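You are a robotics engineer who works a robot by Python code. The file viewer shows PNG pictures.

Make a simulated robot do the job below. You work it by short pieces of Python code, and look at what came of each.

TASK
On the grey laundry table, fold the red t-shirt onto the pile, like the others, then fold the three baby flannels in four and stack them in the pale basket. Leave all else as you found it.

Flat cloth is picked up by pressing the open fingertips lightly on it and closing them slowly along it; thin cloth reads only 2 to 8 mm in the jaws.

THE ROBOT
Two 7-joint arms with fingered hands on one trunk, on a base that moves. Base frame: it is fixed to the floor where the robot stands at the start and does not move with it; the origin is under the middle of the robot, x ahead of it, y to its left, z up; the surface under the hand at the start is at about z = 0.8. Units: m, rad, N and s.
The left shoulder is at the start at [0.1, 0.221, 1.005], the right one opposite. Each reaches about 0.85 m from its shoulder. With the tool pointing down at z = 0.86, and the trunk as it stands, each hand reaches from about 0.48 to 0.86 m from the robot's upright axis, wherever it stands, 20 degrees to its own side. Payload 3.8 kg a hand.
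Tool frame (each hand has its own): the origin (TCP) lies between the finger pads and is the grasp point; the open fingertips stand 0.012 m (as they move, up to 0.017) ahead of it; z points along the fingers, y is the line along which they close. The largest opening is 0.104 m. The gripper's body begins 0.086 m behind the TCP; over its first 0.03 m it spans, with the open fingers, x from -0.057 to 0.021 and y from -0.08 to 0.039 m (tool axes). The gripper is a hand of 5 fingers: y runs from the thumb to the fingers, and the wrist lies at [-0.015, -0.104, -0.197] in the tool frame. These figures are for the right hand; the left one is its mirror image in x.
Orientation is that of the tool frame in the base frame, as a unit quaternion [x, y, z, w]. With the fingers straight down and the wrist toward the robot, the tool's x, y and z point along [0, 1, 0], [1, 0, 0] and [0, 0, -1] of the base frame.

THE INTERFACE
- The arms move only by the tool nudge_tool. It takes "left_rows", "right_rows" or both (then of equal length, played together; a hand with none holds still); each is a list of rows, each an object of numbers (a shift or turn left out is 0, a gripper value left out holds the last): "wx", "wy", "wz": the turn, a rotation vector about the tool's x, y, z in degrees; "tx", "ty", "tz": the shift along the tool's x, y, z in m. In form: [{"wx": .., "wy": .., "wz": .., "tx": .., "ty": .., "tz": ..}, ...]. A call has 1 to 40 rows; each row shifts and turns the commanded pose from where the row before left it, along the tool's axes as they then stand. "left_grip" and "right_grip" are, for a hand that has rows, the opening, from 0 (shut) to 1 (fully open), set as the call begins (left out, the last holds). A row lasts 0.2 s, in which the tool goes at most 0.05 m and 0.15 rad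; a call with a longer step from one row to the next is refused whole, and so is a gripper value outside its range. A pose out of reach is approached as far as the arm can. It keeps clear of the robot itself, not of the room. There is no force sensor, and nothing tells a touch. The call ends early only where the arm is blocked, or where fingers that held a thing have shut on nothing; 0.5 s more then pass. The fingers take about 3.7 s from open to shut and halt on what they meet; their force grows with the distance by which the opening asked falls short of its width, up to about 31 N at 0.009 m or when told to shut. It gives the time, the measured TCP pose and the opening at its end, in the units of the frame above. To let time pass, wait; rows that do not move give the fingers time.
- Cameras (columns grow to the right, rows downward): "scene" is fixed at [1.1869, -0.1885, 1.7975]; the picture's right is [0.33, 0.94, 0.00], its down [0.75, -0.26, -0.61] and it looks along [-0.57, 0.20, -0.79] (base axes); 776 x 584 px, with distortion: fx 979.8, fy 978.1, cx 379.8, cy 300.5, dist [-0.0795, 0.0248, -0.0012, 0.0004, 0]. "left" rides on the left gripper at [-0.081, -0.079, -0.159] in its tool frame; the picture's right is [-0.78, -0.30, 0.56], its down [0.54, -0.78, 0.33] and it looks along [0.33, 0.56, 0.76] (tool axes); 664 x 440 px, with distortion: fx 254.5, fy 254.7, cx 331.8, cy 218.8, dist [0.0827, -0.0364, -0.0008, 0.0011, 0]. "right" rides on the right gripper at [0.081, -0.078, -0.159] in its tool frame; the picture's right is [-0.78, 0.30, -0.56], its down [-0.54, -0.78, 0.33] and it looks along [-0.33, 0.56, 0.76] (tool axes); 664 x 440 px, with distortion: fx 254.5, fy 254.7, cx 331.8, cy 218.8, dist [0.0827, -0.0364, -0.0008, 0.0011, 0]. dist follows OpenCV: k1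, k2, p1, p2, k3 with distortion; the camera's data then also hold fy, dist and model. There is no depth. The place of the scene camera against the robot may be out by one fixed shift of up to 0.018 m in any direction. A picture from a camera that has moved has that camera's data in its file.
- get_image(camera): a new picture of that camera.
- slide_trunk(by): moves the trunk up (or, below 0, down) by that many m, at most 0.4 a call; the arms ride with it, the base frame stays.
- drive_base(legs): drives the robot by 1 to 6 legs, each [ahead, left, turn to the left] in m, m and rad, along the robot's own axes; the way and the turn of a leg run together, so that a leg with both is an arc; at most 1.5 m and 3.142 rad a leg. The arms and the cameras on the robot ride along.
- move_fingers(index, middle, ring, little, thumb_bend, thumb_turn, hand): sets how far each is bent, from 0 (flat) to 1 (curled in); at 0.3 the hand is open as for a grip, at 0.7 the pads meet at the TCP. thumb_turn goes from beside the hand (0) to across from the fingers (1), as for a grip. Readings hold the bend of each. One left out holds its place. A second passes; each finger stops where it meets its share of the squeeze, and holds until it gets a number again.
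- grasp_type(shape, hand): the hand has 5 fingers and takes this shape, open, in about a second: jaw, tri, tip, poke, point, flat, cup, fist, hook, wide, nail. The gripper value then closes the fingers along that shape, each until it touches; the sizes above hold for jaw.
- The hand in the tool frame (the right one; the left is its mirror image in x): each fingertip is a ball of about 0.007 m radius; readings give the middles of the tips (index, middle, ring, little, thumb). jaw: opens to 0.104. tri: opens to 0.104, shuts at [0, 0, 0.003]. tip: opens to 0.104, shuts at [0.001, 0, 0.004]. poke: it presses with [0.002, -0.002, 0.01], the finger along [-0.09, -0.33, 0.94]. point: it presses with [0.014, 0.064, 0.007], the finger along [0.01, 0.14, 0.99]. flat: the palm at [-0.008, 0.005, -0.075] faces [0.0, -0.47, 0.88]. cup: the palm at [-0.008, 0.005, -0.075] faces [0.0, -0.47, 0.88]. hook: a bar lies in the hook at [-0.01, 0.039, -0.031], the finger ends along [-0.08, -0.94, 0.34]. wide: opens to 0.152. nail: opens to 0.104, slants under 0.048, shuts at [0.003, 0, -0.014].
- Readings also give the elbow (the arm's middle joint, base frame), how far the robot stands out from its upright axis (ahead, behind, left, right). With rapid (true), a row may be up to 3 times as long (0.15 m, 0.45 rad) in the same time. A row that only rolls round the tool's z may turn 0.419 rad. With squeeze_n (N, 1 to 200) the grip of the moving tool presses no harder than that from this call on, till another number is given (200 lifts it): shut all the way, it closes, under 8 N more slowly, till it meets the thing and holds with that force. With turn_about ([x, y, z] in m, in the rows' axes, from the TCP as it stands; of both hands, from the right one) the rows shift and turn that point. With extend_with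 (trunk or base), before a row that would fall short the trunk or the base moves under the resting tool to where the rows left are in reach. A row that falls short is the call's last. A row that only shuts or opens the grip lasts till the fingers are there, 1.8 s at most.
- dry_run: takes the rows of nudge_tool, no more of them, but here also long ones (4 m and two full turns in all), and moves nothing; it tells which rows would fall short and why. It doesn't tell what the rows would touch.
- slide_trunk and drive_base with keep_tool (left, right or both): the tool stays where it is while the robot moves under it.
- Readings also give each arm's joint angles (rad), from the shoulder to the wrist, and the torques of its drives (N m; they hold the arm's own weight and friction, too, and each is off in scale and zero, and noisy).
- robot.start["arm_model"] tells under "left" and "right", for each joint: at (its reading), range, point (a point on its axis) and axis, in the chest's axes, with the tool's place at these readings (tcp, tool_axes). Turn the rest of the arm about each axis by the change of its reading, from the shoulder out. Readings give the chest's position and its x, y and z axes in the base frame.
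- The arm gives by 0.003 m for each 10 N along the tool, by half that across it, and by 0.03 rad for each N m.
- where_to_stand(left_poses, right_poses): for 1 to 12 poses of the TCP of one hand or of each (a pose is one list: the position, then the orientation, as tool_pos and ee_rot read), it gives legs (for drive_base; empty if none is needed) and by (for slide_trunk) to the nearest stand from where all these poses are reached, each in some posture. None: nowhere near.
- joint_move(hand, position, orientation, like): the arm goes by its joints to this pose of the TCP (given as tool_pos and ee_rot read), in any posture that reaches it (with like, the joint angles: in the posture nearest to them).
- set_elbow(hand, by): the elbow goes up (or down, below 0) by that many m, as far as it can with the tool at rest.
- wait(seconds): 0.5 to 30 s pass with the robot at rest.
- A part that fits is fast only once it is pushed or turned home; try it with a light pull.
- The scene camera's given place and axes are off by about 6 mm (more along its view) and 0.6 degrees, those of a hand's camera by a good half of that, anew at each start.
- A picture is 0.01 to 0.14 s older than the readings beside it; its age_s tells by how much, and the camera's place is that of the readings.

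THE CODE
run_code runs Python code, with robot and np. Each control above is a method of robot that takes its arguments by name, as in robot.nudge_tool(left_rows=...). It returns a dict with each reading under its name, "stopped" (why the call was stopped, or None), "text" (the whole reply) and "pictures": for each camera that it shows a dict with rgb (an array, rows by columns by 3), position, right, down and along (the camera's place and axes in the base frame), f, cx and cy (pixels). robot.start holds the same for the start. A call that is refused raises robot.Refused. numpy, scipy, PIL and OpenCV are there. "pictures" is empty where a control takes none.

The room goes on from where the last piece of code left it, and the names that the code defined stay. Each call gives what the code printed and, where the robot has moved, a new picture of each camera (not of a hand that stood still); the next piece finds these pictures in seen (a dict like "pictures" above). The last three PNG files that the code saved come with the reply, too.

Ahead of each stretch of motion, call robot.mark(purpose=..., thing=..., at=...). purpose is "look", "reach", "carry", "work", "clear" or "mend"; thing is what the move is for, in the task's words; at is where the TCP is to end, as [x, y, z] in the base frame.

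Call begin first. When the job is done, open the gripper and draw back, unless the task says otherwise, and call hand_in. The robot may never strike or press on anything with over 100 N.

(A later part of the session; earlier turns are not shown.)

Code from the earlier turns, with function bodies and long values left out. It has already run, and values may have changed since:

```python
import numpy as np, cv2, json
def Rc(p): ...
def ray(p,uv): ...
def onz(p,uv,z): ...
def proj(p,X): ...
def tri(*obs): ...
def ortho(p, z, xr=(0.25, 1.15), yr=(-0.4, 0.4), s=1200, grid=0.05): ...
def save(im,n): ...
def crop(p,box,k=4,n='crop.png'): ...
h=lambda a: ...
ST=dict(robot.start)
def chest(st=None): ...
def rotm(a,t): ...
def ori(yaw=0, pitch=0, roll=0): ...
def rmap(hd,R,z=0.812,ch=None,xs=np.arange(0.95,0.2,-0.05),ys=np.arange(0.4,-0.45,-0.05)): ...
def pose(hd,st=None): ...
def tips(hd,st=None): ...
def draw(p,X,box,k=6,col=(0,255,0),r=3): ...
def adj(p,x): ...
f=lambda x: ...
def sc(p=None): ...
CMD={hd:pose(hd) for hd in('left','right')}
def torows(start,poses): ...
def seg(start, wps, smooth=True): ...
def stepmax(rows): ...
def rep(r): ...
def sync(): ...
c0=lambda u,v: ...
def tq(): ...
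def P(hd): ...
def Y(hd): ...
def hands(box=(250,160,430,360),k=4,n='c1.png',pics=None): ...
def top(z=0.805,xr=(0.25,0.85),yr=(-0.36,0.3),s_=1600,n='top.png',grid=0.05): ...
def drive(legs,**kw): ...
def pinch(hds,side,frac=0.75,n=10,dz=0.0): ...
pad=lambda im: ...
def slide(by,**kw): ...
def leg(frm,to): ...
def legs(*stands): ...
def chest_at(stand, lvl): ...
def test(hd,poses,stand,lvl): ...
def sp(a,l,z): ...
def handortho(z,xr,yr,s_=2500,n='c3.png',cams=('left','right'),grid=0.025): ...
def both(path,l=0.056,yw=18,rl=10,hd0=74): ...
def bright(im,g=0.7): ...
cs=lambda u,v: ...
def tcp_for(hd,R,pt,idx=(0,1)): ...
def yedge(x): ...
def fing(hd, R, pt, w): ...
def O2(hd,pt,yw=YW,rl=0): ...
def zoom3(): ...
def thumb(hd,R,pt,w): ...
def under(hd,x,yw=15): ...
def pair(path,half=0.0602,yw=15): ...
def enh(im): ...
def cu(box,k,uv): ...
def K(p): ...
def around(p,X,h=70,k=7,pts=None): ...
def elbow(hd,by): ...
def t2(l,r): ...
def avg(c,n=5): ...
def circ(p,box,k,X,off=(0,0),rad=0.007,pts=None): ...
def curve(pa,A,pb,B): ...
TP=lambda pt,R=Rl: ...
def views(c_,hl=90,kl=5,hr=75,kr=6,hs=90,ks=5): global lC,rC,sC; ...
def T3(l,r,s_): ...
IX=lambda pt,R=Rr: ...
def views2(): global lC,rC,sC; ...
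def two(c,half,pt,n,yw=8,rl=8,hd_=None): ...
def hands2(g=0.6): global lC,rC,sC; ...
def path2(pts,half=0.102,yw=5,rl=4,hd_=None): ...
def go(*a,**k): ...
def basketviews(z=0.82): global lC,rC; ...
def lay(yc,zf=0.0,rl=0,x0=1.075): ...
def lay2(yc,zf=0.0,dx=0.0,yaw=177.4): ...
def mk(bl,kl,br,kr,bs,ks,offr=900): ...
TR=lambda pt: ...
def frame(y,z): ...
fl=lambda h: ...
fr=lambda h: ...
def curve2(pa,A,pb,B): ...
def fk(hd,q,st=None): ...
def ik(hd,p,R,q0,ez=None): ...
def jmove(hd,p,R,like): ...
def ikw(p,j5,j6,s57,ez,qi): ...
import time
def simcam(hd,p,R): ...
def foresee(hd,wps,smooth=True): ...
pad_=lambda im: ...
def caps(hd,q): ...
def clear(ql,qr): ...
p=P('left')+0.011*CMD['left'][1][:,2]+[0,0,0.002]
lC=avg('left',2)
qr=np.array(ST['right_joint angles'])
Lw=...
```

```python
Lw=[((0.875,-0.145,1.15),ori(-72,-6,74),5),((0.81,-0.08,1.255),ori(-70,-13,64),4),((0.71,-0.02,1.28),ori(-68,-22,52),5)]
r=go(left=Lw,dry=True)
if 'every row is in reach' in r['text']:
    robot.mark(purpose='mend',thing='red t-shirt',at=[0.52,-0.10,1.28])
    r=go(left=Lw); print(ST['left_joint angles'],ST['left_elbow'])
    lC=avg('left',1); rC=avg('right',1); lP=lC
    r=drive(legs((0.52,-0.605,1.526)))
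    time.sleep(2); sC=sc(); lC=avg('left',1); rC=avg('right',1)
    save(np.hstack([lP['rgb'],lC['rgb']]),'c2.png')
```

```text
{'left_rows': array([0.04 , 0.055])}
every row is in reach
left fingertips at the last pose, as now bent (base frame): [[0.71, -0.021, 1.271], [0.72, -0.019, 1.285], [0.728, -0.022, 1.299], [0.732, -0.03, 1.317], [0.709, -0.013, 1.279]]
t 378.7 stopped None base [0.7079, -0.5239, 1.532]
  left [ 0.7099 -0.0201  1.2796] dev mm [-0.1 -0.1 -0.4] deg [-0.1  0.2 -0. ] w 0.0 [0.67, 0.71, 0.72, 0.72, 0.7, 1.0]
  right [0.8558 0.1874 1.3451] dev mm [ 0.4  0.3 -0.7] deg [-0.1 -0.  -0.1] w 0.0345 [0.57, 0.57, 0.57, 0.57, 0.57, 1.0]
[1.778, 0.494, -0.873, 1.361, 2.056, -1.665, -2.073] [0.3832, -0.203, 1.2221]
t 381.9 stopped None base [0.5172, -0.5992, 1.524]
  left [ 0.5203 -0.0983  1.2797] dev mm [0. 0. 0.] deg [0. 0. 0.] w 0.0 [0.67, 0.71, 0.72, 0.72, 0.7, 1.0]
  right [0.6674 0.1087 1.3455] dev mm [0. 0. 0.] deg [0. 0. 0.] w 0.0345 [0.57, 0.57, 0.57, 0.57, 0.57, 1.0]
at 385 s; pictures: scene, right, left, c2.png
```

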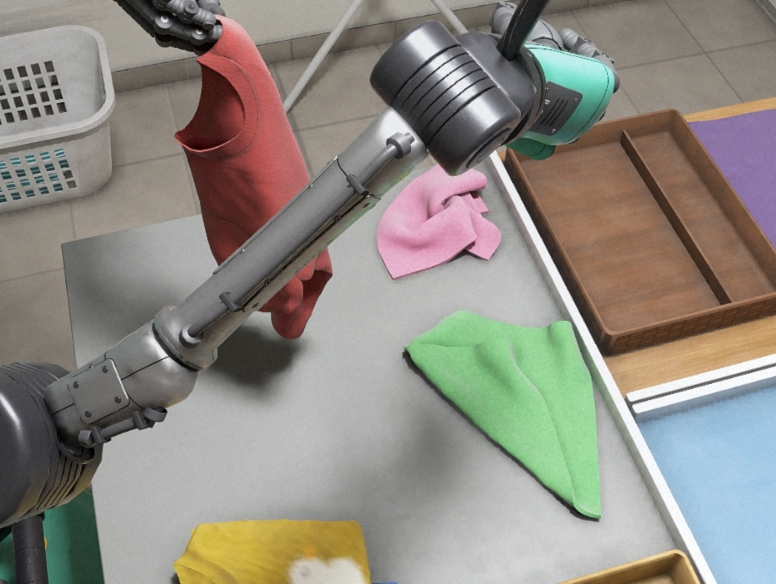

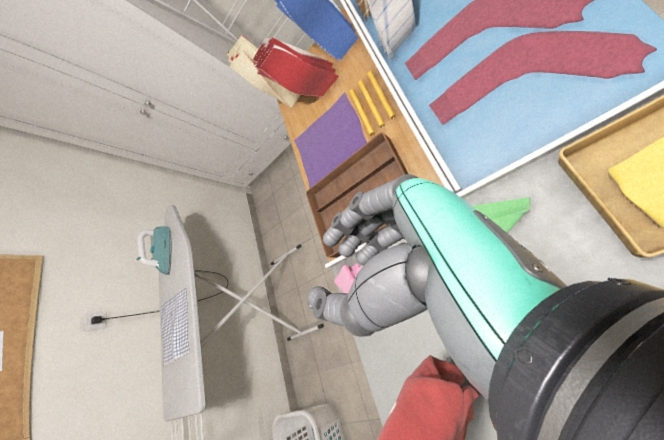

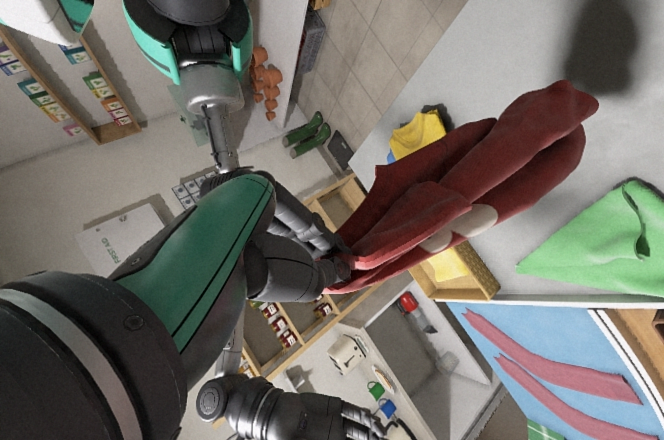

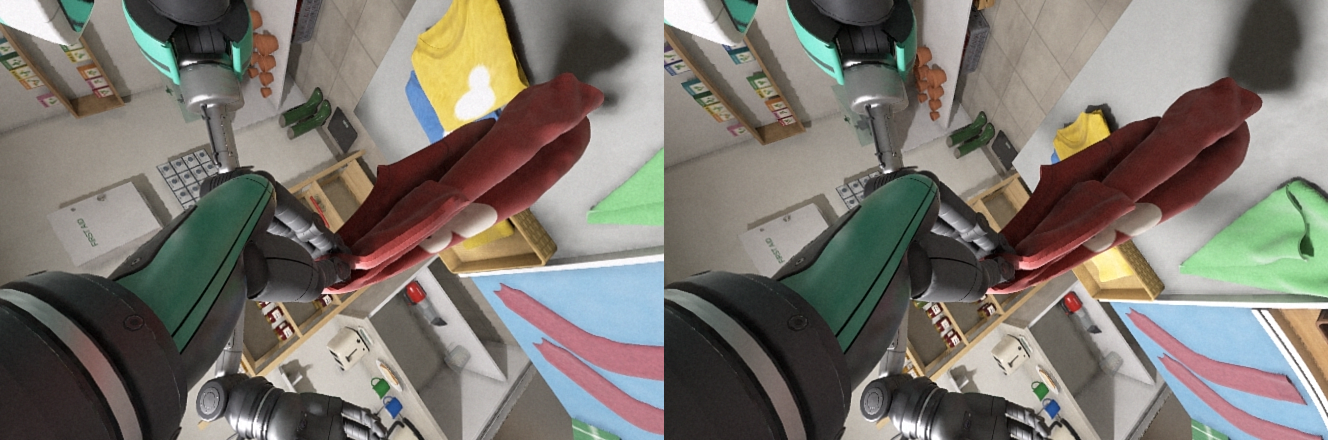

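```python
sC=sc(avg('scene',3)); lC=avg('left',4); rC=avg('right',3)
save(bright(crop(sC,(140,0,370,360),4,None),0.7),'c3.png')
save(np.rot90(bright(crop(lC,(310,60,620,310),5,None),0.5),3).copy(),'c2.png')
print('R neck',tri((sC,(177,135)),(lC,(378,166))))
A=np.array([(378,166),(400,160),(430,143),(460,126),(490,118)]); B=np.array([(177,135),(187,160),(196,195),(205,228),(215,258),(222,275)])
print(curve2(lC,A,sC,B)); print(np.round(lC['position'],3))
```

```text
R neck (array([ 0.518 , -0.1478,  1.1932]), [0.0001, 0.0001])
[[ 0.518  -0.1478  1.1932]
 [ 0.5277 -0.1441  1.16  ]
 [ 0.5264 -0.1429  1.1167]
 [ 0.5226 -0.1411  1.0718]
 [ 0.5347 -0.1338  1.0051]]
[ 0.336 -0.108  1.34 ]
at 385 s; pictures: c3.png, c2.png
```

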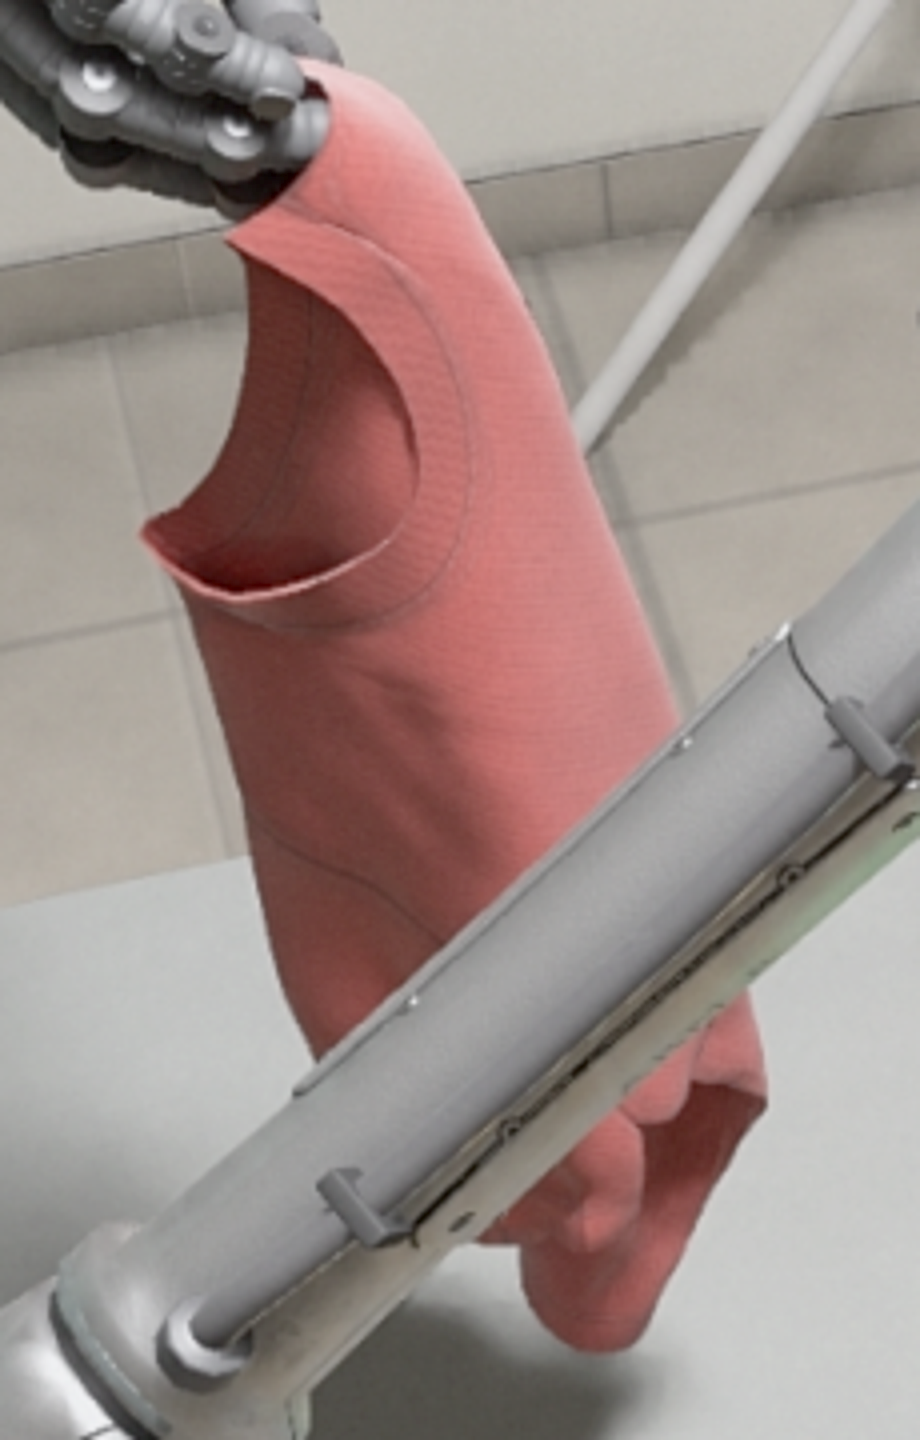

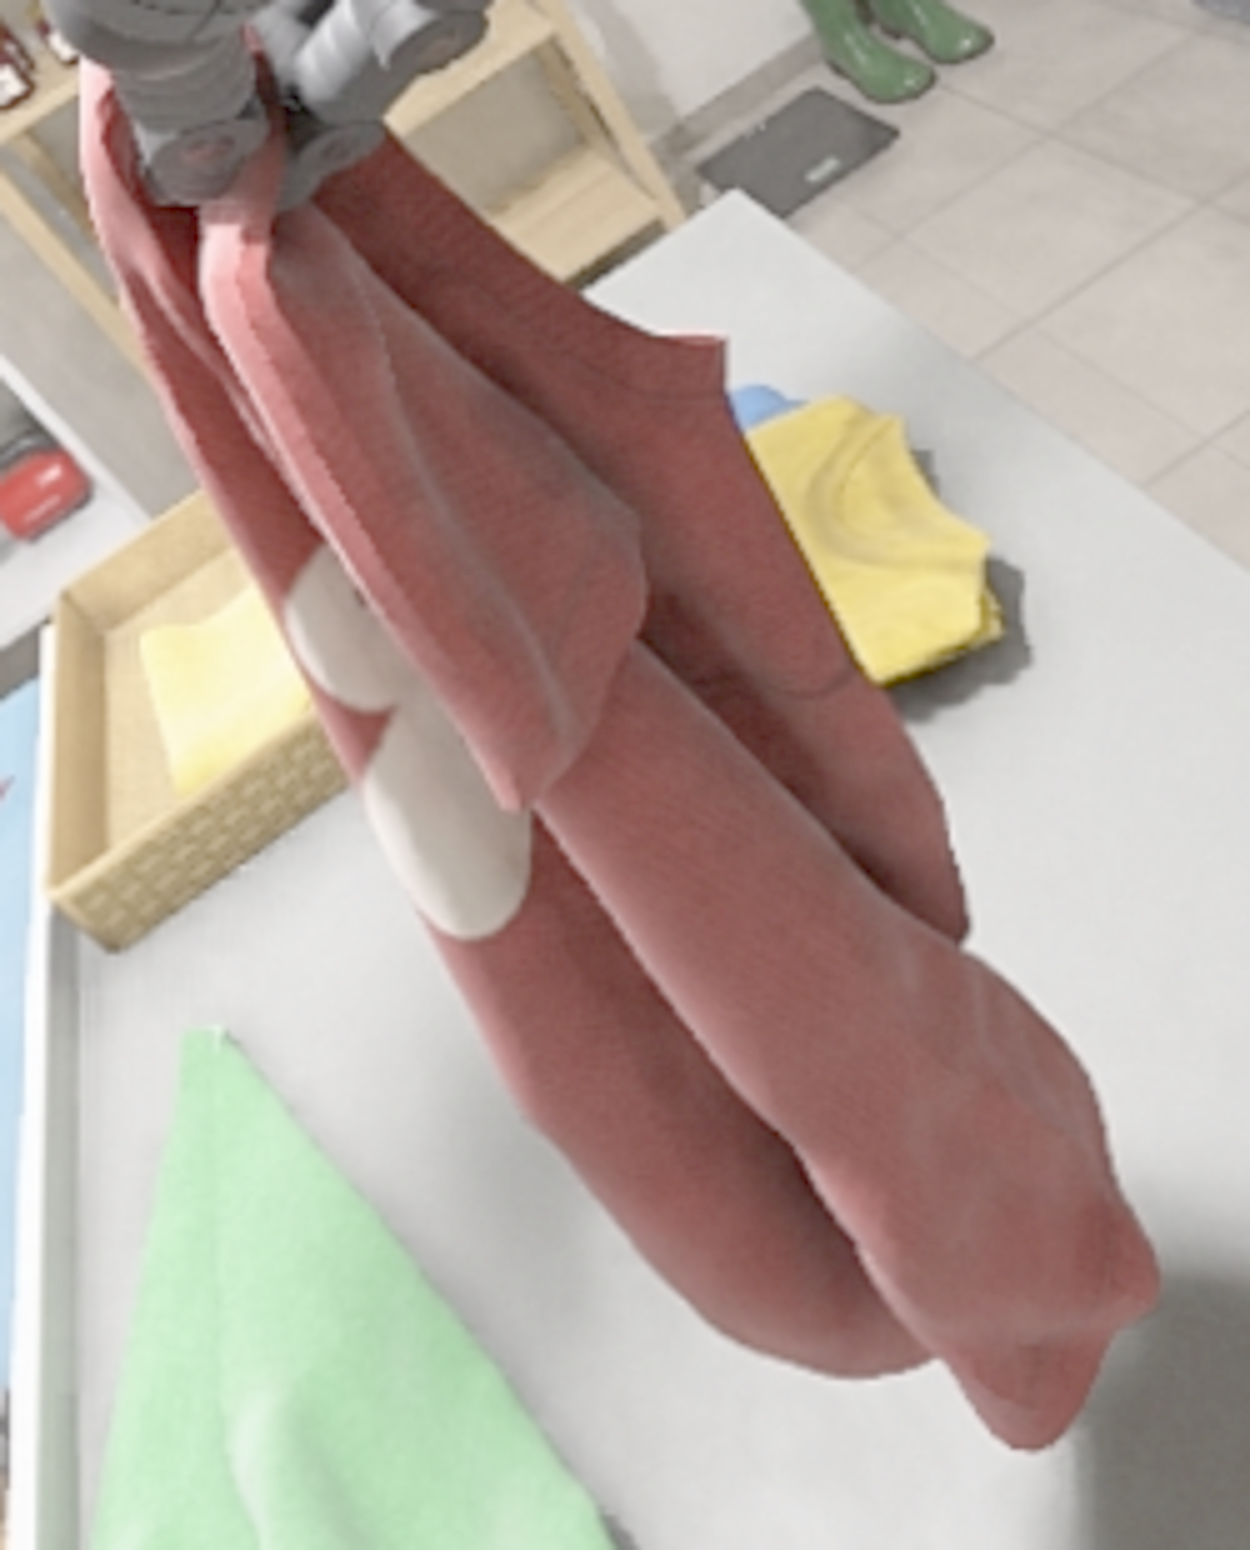

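```python
print('R shoulder',tri((sC,(202.5,209)),(lC,(442,139))))
RR=ori(40,-5,70)
Rw=[((0.76,0.02,1.22),ori(55,-20,66),7),((0.715,-0.10,1.09),RR,7)]
Lw=[((0.53,-0.085,1.277),ori(-64,-22,52),5),((0.615,0.0,1.255),ori(-45,-22,52),9)]
Fr=foresee('right',Rw); Fl=foresee('left',Lw); print(Fr[::2].round(2),Fr[-1].round(2)); print(Fl[-1].round(2)); print([round(clear(a[4:],b[4:]),2) for a,b in zip(Fl,Fr)])
r=go(left=Lw,right=Rw,dry=True)
```

```text
R shoulder (array([ 0.5261, -0.1398,  1.1002]), [0.0, 0.0])
[[ 0.87 -0.32  1.25  0.    1.88  0.51 -1.01  0.85  1.6  -1.22  1.47]
 [ 0.93 -0.35  1.21  0.    1.77  0.72 -1.01  1.16  1.57 -1.16  1.56]
 [ 0.97 -0.38  1.19  0.    1.67  0.91 -1.02  1.42  1.52 -1.08  1.64]
 [ 0.99 -0.42  1.18  0.    1.58  1.07 -1.04  1.66  1.43 -0.99  1.76]
 [ 1.01 -0.46  1.17  0.    1.49  1.23 -1.07  1.93  1.21 -0.88  2.  ]
 [ 1.02 -0.49  1.16  0.    1.39  1.35 -1.1   2.17  0.89 -0.83  2.31]
 [ 1.03 -0.51  1.16  0.    1.27  1.4  -1.15  2.38  0.49 -0.92  2.63]] [ 1.03 -0.51  1.15  0.    1.21  1.38 -1.19  2.47  0.29 -1.02  2.76]
[ 0.28 -0.27  1.24  0.    1.87  0.21 -1.06  1.05  1.76 -1.37 -1.87]
[np.float64(0.17), np.float64(0.17), np.float64(0.17), np.float64(0.17), np.float64(0.17), np.float64(0.17), np.float64(0.16), np.float64(0.15), np.float64(0.15), np.float64(0.14), np.float64(0.14), np.float64(0.14), np.float64(0.15), np.float64(0.16)]
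{'left_rows': array([0.02 , 0.037]), 'right_rows': array([0.03 , 0.055])}
every row is in reach
left fingertips at the last pose, as now bent (base frame): [[0.616, -0.002, 1.245], [0.624, 0.004, 1.261], [0.632, 0.006, 1.275], [0.639, -0.001, 1.293], [0.613, 0.006, 1.255]]
right fingertips at the last pose, as now bent (base frame): [[0.73, -0.079, 1.092], [0.733, -0.085, 1.076], [0.738, -0.093, 1.062], [0.75, -0.104, 1.051], [0.694, -0.113, 1.091]]
at 385 s; pictures: scene
```

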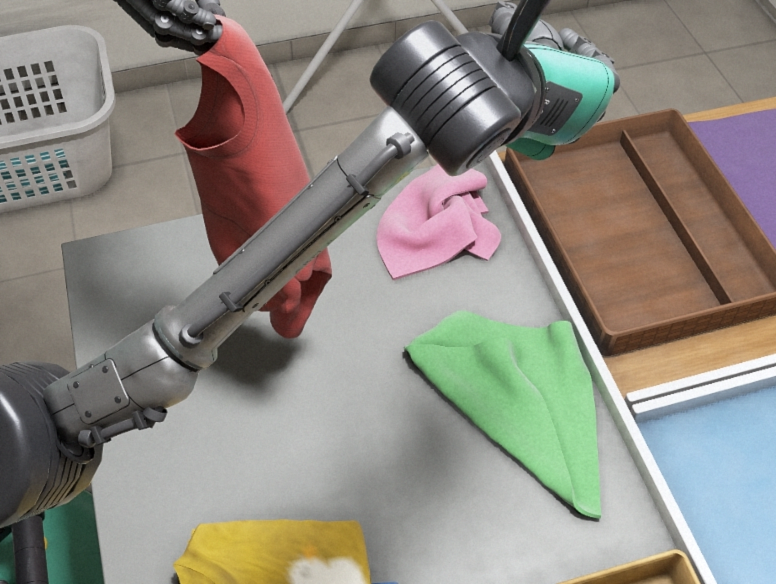

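```python
RR=ori(47,-5,62)
Rw=[((0.76,0.03,1.22),ori(58,-20,62),6),((0.705,-0.085,1.09),RR,7)]
Lw=[((0.53,-0.085,1.277),ori(-64,-22,52),4),((0.61,0.005,1.255),ori(-45,-22,52),9)]
Fr=foresee('right',Rw); Fl=foresee('left',Lw); print(Fr[-1].round(2),Fr[:,2].min())
r=go(left=Lw,right=Rw,dry=True)
if 'every row is in reach' in r['text']:
    robot.mark(purpose='mend',thing='red t-shirt, right shoulder',at=[0.705,-0.085,1.09])
    r=go(left=Lw,right=Rw); print(ST['right_joint angles'],ST['right_elbow'],ST['left_joint angles'])
    time.sleep(2.5); sC=sc(); lC=avg('left',2); rC=avg('right',2)
    save(np.hstack([bright(crop(rC,(60,60,420,400),3,None),0.6),bright(crop(lC,(300,40,640,380),3,None),0.55)]),'c2.png')
```

```text
[ 1.02 -0.49  1.15  0.    1.29  1.33 -1.16  2.36  0.58 -0.95  2.44] 1.1511762060954358
{'left_rows': array([0.02 , 0.037]), 'right_rows': array([0.035, 0.046])}
every row is in reach
left fingertips at the last pose, as now bent (base frame): [[0.611, 0.003, 1.245], [0.619, 0.009, 1.261], [0.627, 0.011, 1.275], [0.634, 0.005, 1.293], [0.608, 0.011, 1.255]]
right fingertips at the last pose, as now bent (base frame): [[0.717, -0.062, 1.091], [0.722, -0.069, 1.076], [0.729, -0.077, 1.063], [0.744, -0.088, 1.055], [0.686, -0.101, 1.091]]
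t 388.1 stopped None base [0.5173, -0.5991, 1.524]
  left [0.6096 0.0053 1.2554] dev mm [-0.4  0.3  0.4] deg [ 0.4 -0.   0.1] w 0.0 [0.67, 0.71, 0.72, 0.72, 0.7, 1.0]
  right [ 0.7051 -0.0847  1.0903] dev mm [0.1 0.3 0.3] deg [-0.   0.1 -0.1] w 0.0345 [0.57, 0.57, 0.57, 0.57, 0.57, 1.0]
[1.274, 1.33, -1.138, 2.361, 0.586, -0.958, 2.435] [1.0232, -0.4909, 1.1501] [1.866, 0.211, -1.051, 1.042, 1.758, -1.375, -1.883]
at 391 s; pictures: scene, right, left
```

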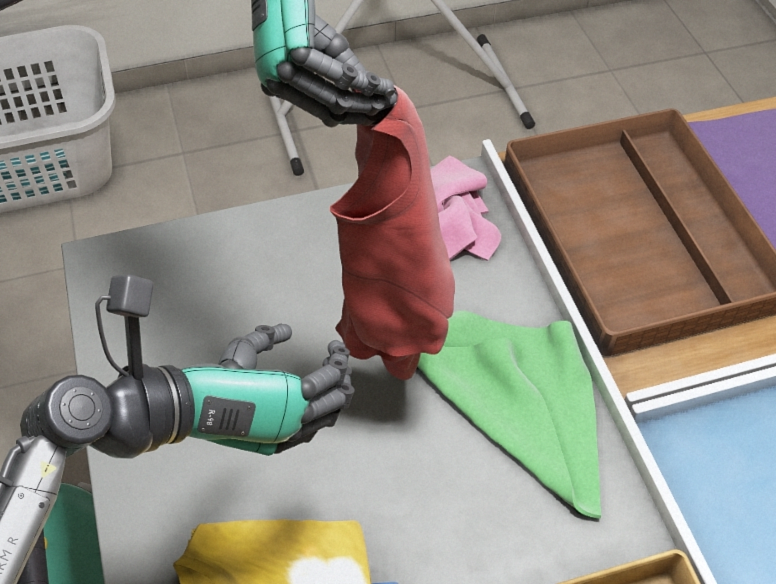

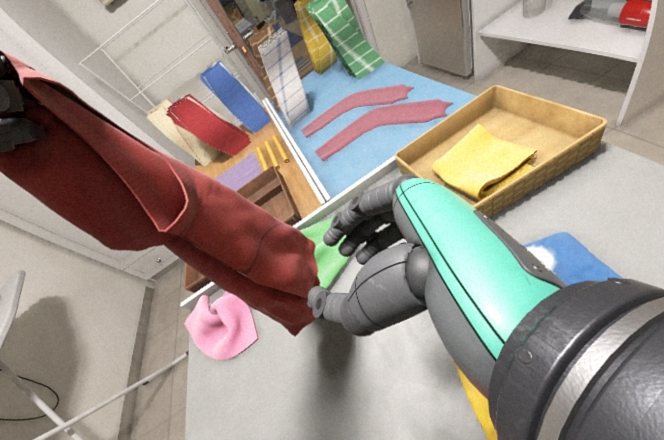

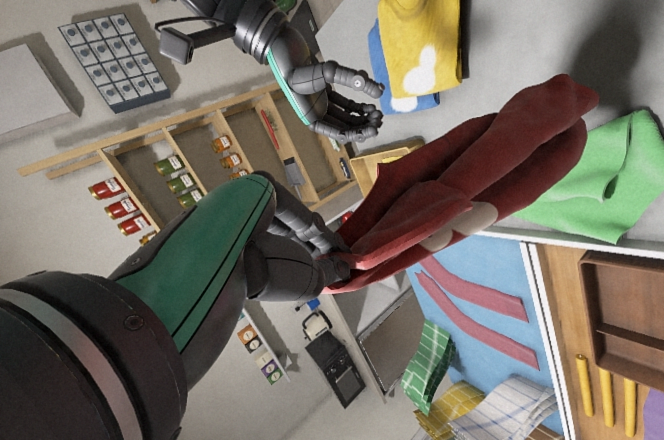

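```python
sC=sc(avg('scene',3)); lC=avg('left',3); rC=avg('right',3)
save(np.hstack([bright(crop(rC,(140,160,350,350),5,None),0.5),bright(crop(sC,(270,180,470,370),5,None),0.6)]),'c2.png')
save(bright(crop(lC,(350,70,520,210),7,None),0.5),'c3.png')
print('scene right tips',proj(sC,tips('right')).round(0).tolist(),'left cam right tips',proj(lC,tips('right')).round(0).tolist())
```

```text
scene right tips [[340.0, 348.0], [334.0, 365.0], [328.0, 383.0], [323.0, 404.0], [286.0, 333.0]] left cam right tips [[369.0, 136.0], [374.0, 127.0], [374.0, 119.0], [369.0, 114.0], [373.0, 95.0]]
at 391 s; pictures: c3.png
```

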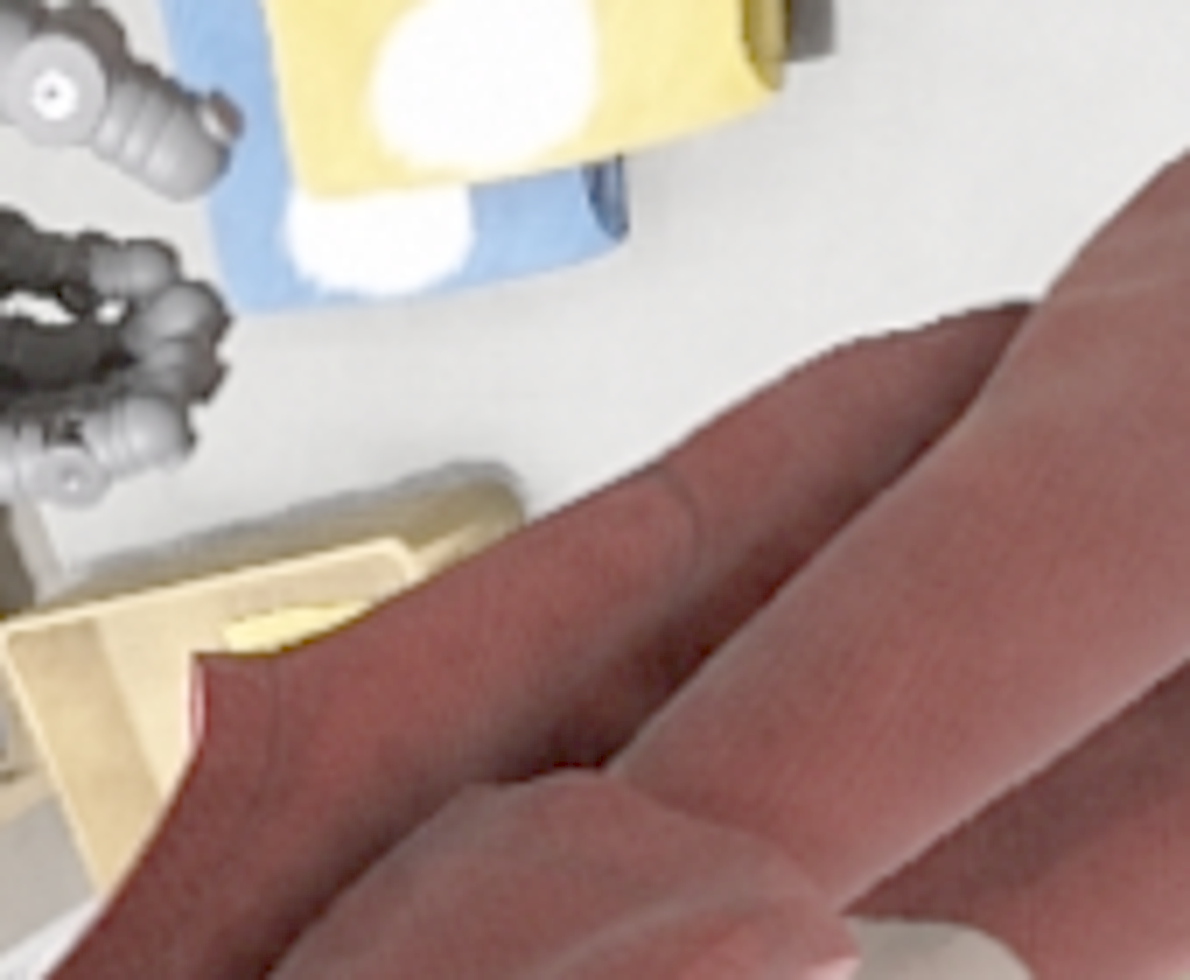

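View /workdir/runs/start0/c2.png

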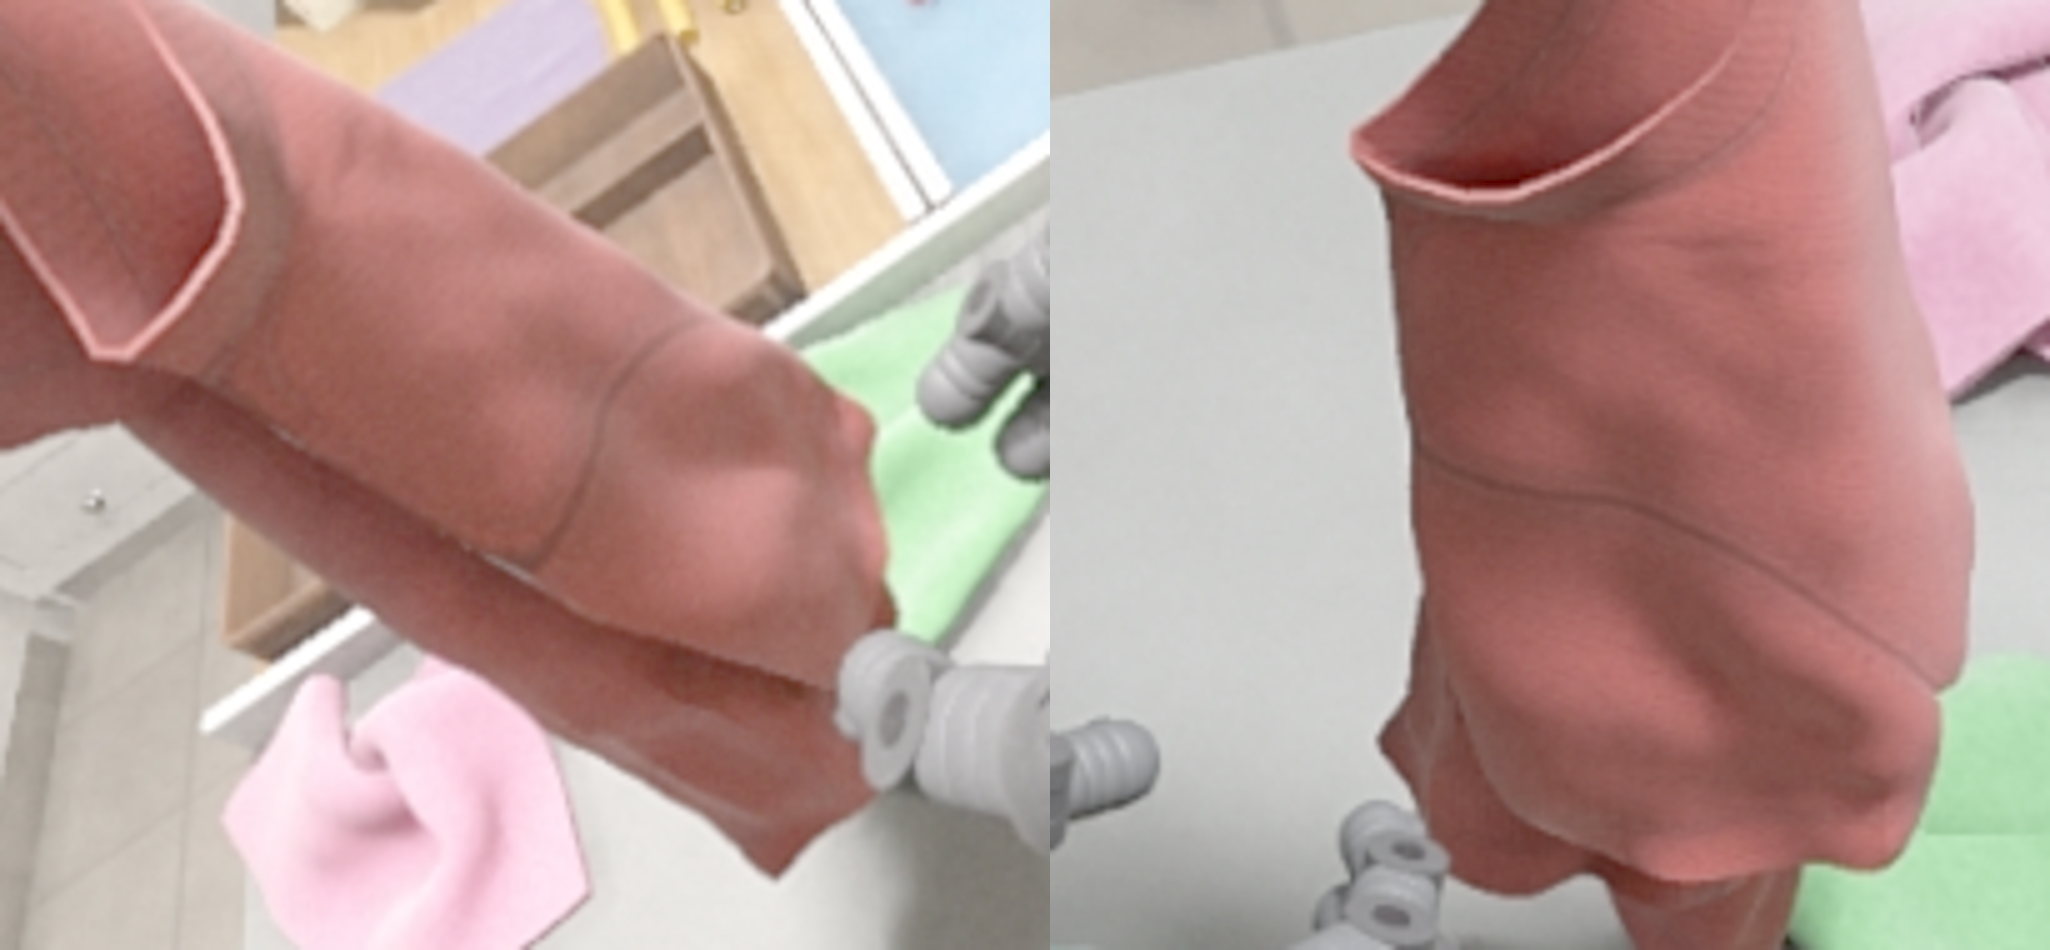

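```python
ur=(140+533/5,160+570/5); us=(270+(1417-1050)/5,180+447/5); ul=(350+658/7,70+463/7)
print(tri((rC,ur),(sC,us)),tri((rC,ur),(lC,ul)),tri((sC,us),(lC,ul)),tri((sC,us),(lC,ul),(rC,ur)))
A=np.array([(533,570),(560,530),(590,470),(600,410),(640,355),(700,325)])/5+[140,160]
B=(np.array([(1417,447),(1470,478),(1540,492),(1620,500),(1700,535),(1800,592),(1930,685)])-[1050,0])/5+[270,180]
print(curve2(rC,A,sC,B)); print(np.round(rC['position'],3))
```

```text
(array([ 0.6319, -0.0314,  1.085 ]), [0.0023, 0.0023]) (array([ 0.6295, -0.0295,  1.0778]), [0.0032, 0.0032]) (array([ 0.6254, -0.0312,  1.08  ]), [0.0014, 0.0014]) (array([ 0.628 , -0.03  ,  1.0798]), [0.0023, 0.0031, 0.004])
[[ 0.6295 -0.0249  1.0774]
 [ 0.6337 -0.0144  1.072 ]
 [ 0.6364  0.0097  1.059 ]
 [ 0.6486  0.0102  1.0705]
 [ 0.6595  0.0225  1.0664]
 [ 0.6685  0.0413  1.048 ]]
[ 0.736 -0.202  1.243]
at 391 s; pictures: none, as the robot has not moved
```

```python
RR=ori(28,-3,62); pT=np.array((0.633,-0.007,1.087))
Rw=[((0.655,-0.065,1.089),ori(33,-4,62),5),(pT,RR,5)]
Fr=foresee('right',Rw); print(Fr[::3].round(2),Fr[-1].round(2)); print(min(clear(np.array(ST['left_joint angles']),f[4:]) for f in Fr))
r=go(right=Rw,dry=True)
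if 'every row is in reach' in r['text'] and Fr[:,2].min()>1.02 and Fr[:,9].min()>-1.85:
    robot.mark(purpose='mend',thing='red t-shirt, right shoulder',at=list(pT))
    r=go(right=Rw,rg=0.05/0.104); print(ST['right_joint angles'],ST['right_elbow'])
    sC=sc(); lC=avg('left',2); rC=avg('right',2)
    save(np.hstack([bright(crop(rC,(200,160,420,360),4,None),0.5),bright(crop(lC,(350,50,550,250),4,None),0.5)]),'c2.png')
```

```text
[[ 1.02 -0.47  1.14  0.    1.28  1.26 -1.15  2.37  0.52 -1.08  2.49]
 [ 0.98 -0.41  1.12  0.    1.31  1.02 -1.19  2.33  0.38 -1.39  2.61]
 [ 0.95 -0.38  1.11  0.    1.34  0.85 -1.23  2.22  0.31 -1.52  2.64]
 [ 0.92 -0.35  1.11  0.    1.36  0.72 -1.25  2.05  0.27 -1.53  2.63]] [ 0.92 -0.35  1.11  0.    1.36  0.72 -1.25  2.05  0.27 -1.53  2.63]
0.032347652675563485
{'right_rows': array([0.015, 0.049])}
every row is in reach
right fingertips at the last pose, as now bent (base frame): [[0.651, 0.01, 1.089], [0.654, 0.003, 1.074], [0.659, -0.007, 1.061], [0.67, -0.022, 1.053], [0.61, -0.016, 1.087]]
t 392.9 stopped None base [0.5173, -0.5991, 1.524]
  left [0.6094 0.0054 1.2553] dev mm [-0.6  0.4  0.3] deg [ 0.4 -0.1  0. ] w 0.0 [0.67, 0.71, 0.72, 0.72, 0.7, 1.0]
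  right [ 0.6327 -0.0066  1.0871] dev mm [-0.3  0.4  0.1] deg [0.  0.1 0.2] w 0.0483 [0.51, 0.51, 0.51, 0.51, 0.53, 1.0]
[1.377, 0.728, -1.262, 2.053, 0.284, -1.518, 2.641] [0.9251, -0.3499, 1.114]
at 394 s; pictures: scene, right, c2.png
```

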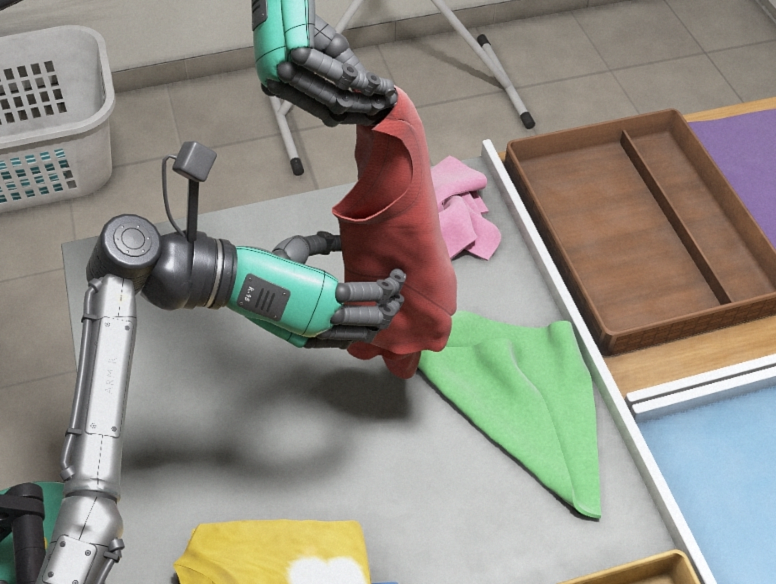

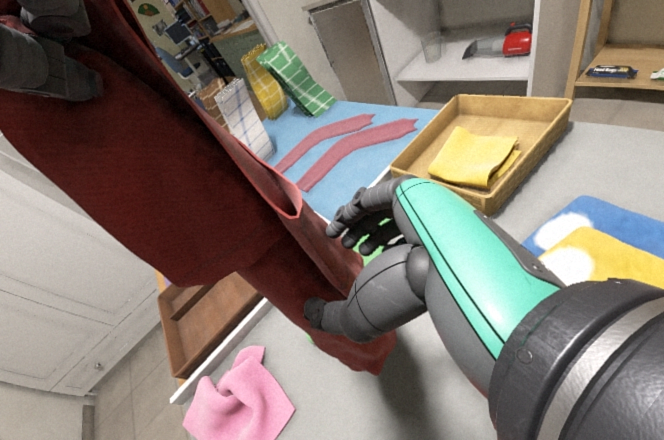

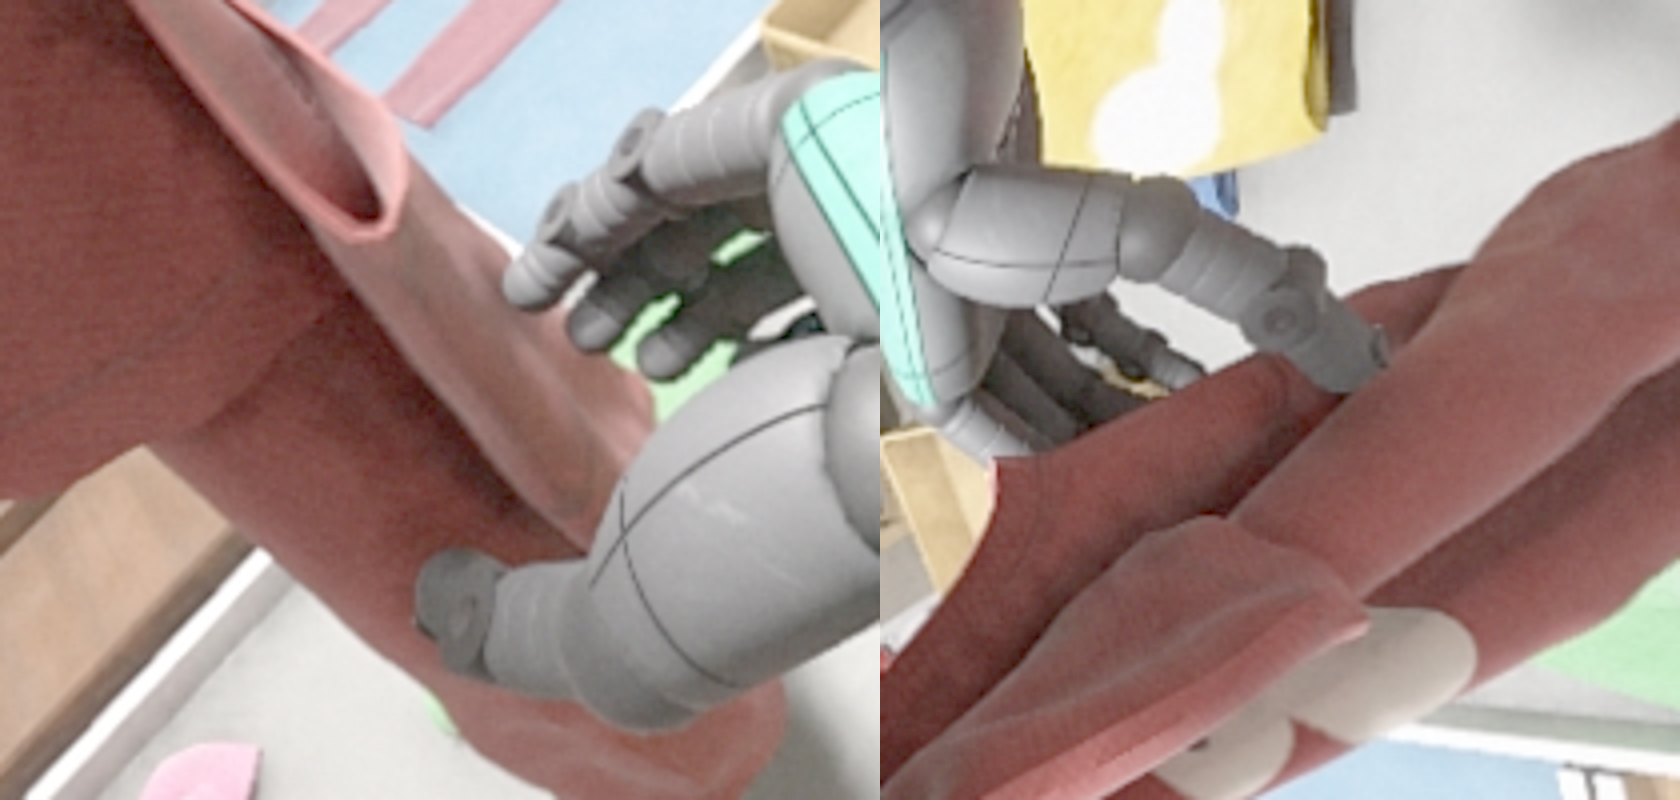

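```python
r=go(right=[(P('right'),None,11)],rg=0)
lC=avg('left',2); rC=avg('right',2)
save(np.hstack([bright(crop(rC,(200,160,420,360),4,None),0.5),bright(crop(lC,(350,50,550,250),4,None),0.5)]),'c2.png')
s_=top(0.806,(0.22,0.95),(-0.36,0.3),1400)
```

```text
t 398.7 stopped None base [0.5173, -0.5991, 1.524]
  left [0.6096 0.005  1.2553] dev mm [-0.4 -0.   0.3] deg [ 0.4 -0.1  0. ] w 0.0 [0.66, 0.71, 0.72, 0.72, 0.7, 1.0]
  right [ 0.6331 -0.0072  1.0873] dev mm [ 0.1 -0.2  0.3] deg [0.  0.2 0.3] w 0.0 [0.68, 0.71, 0.72, 0.72, 0.7, 1.0]
at 400 s; pictures: scene, right, c2.png, top.png
```

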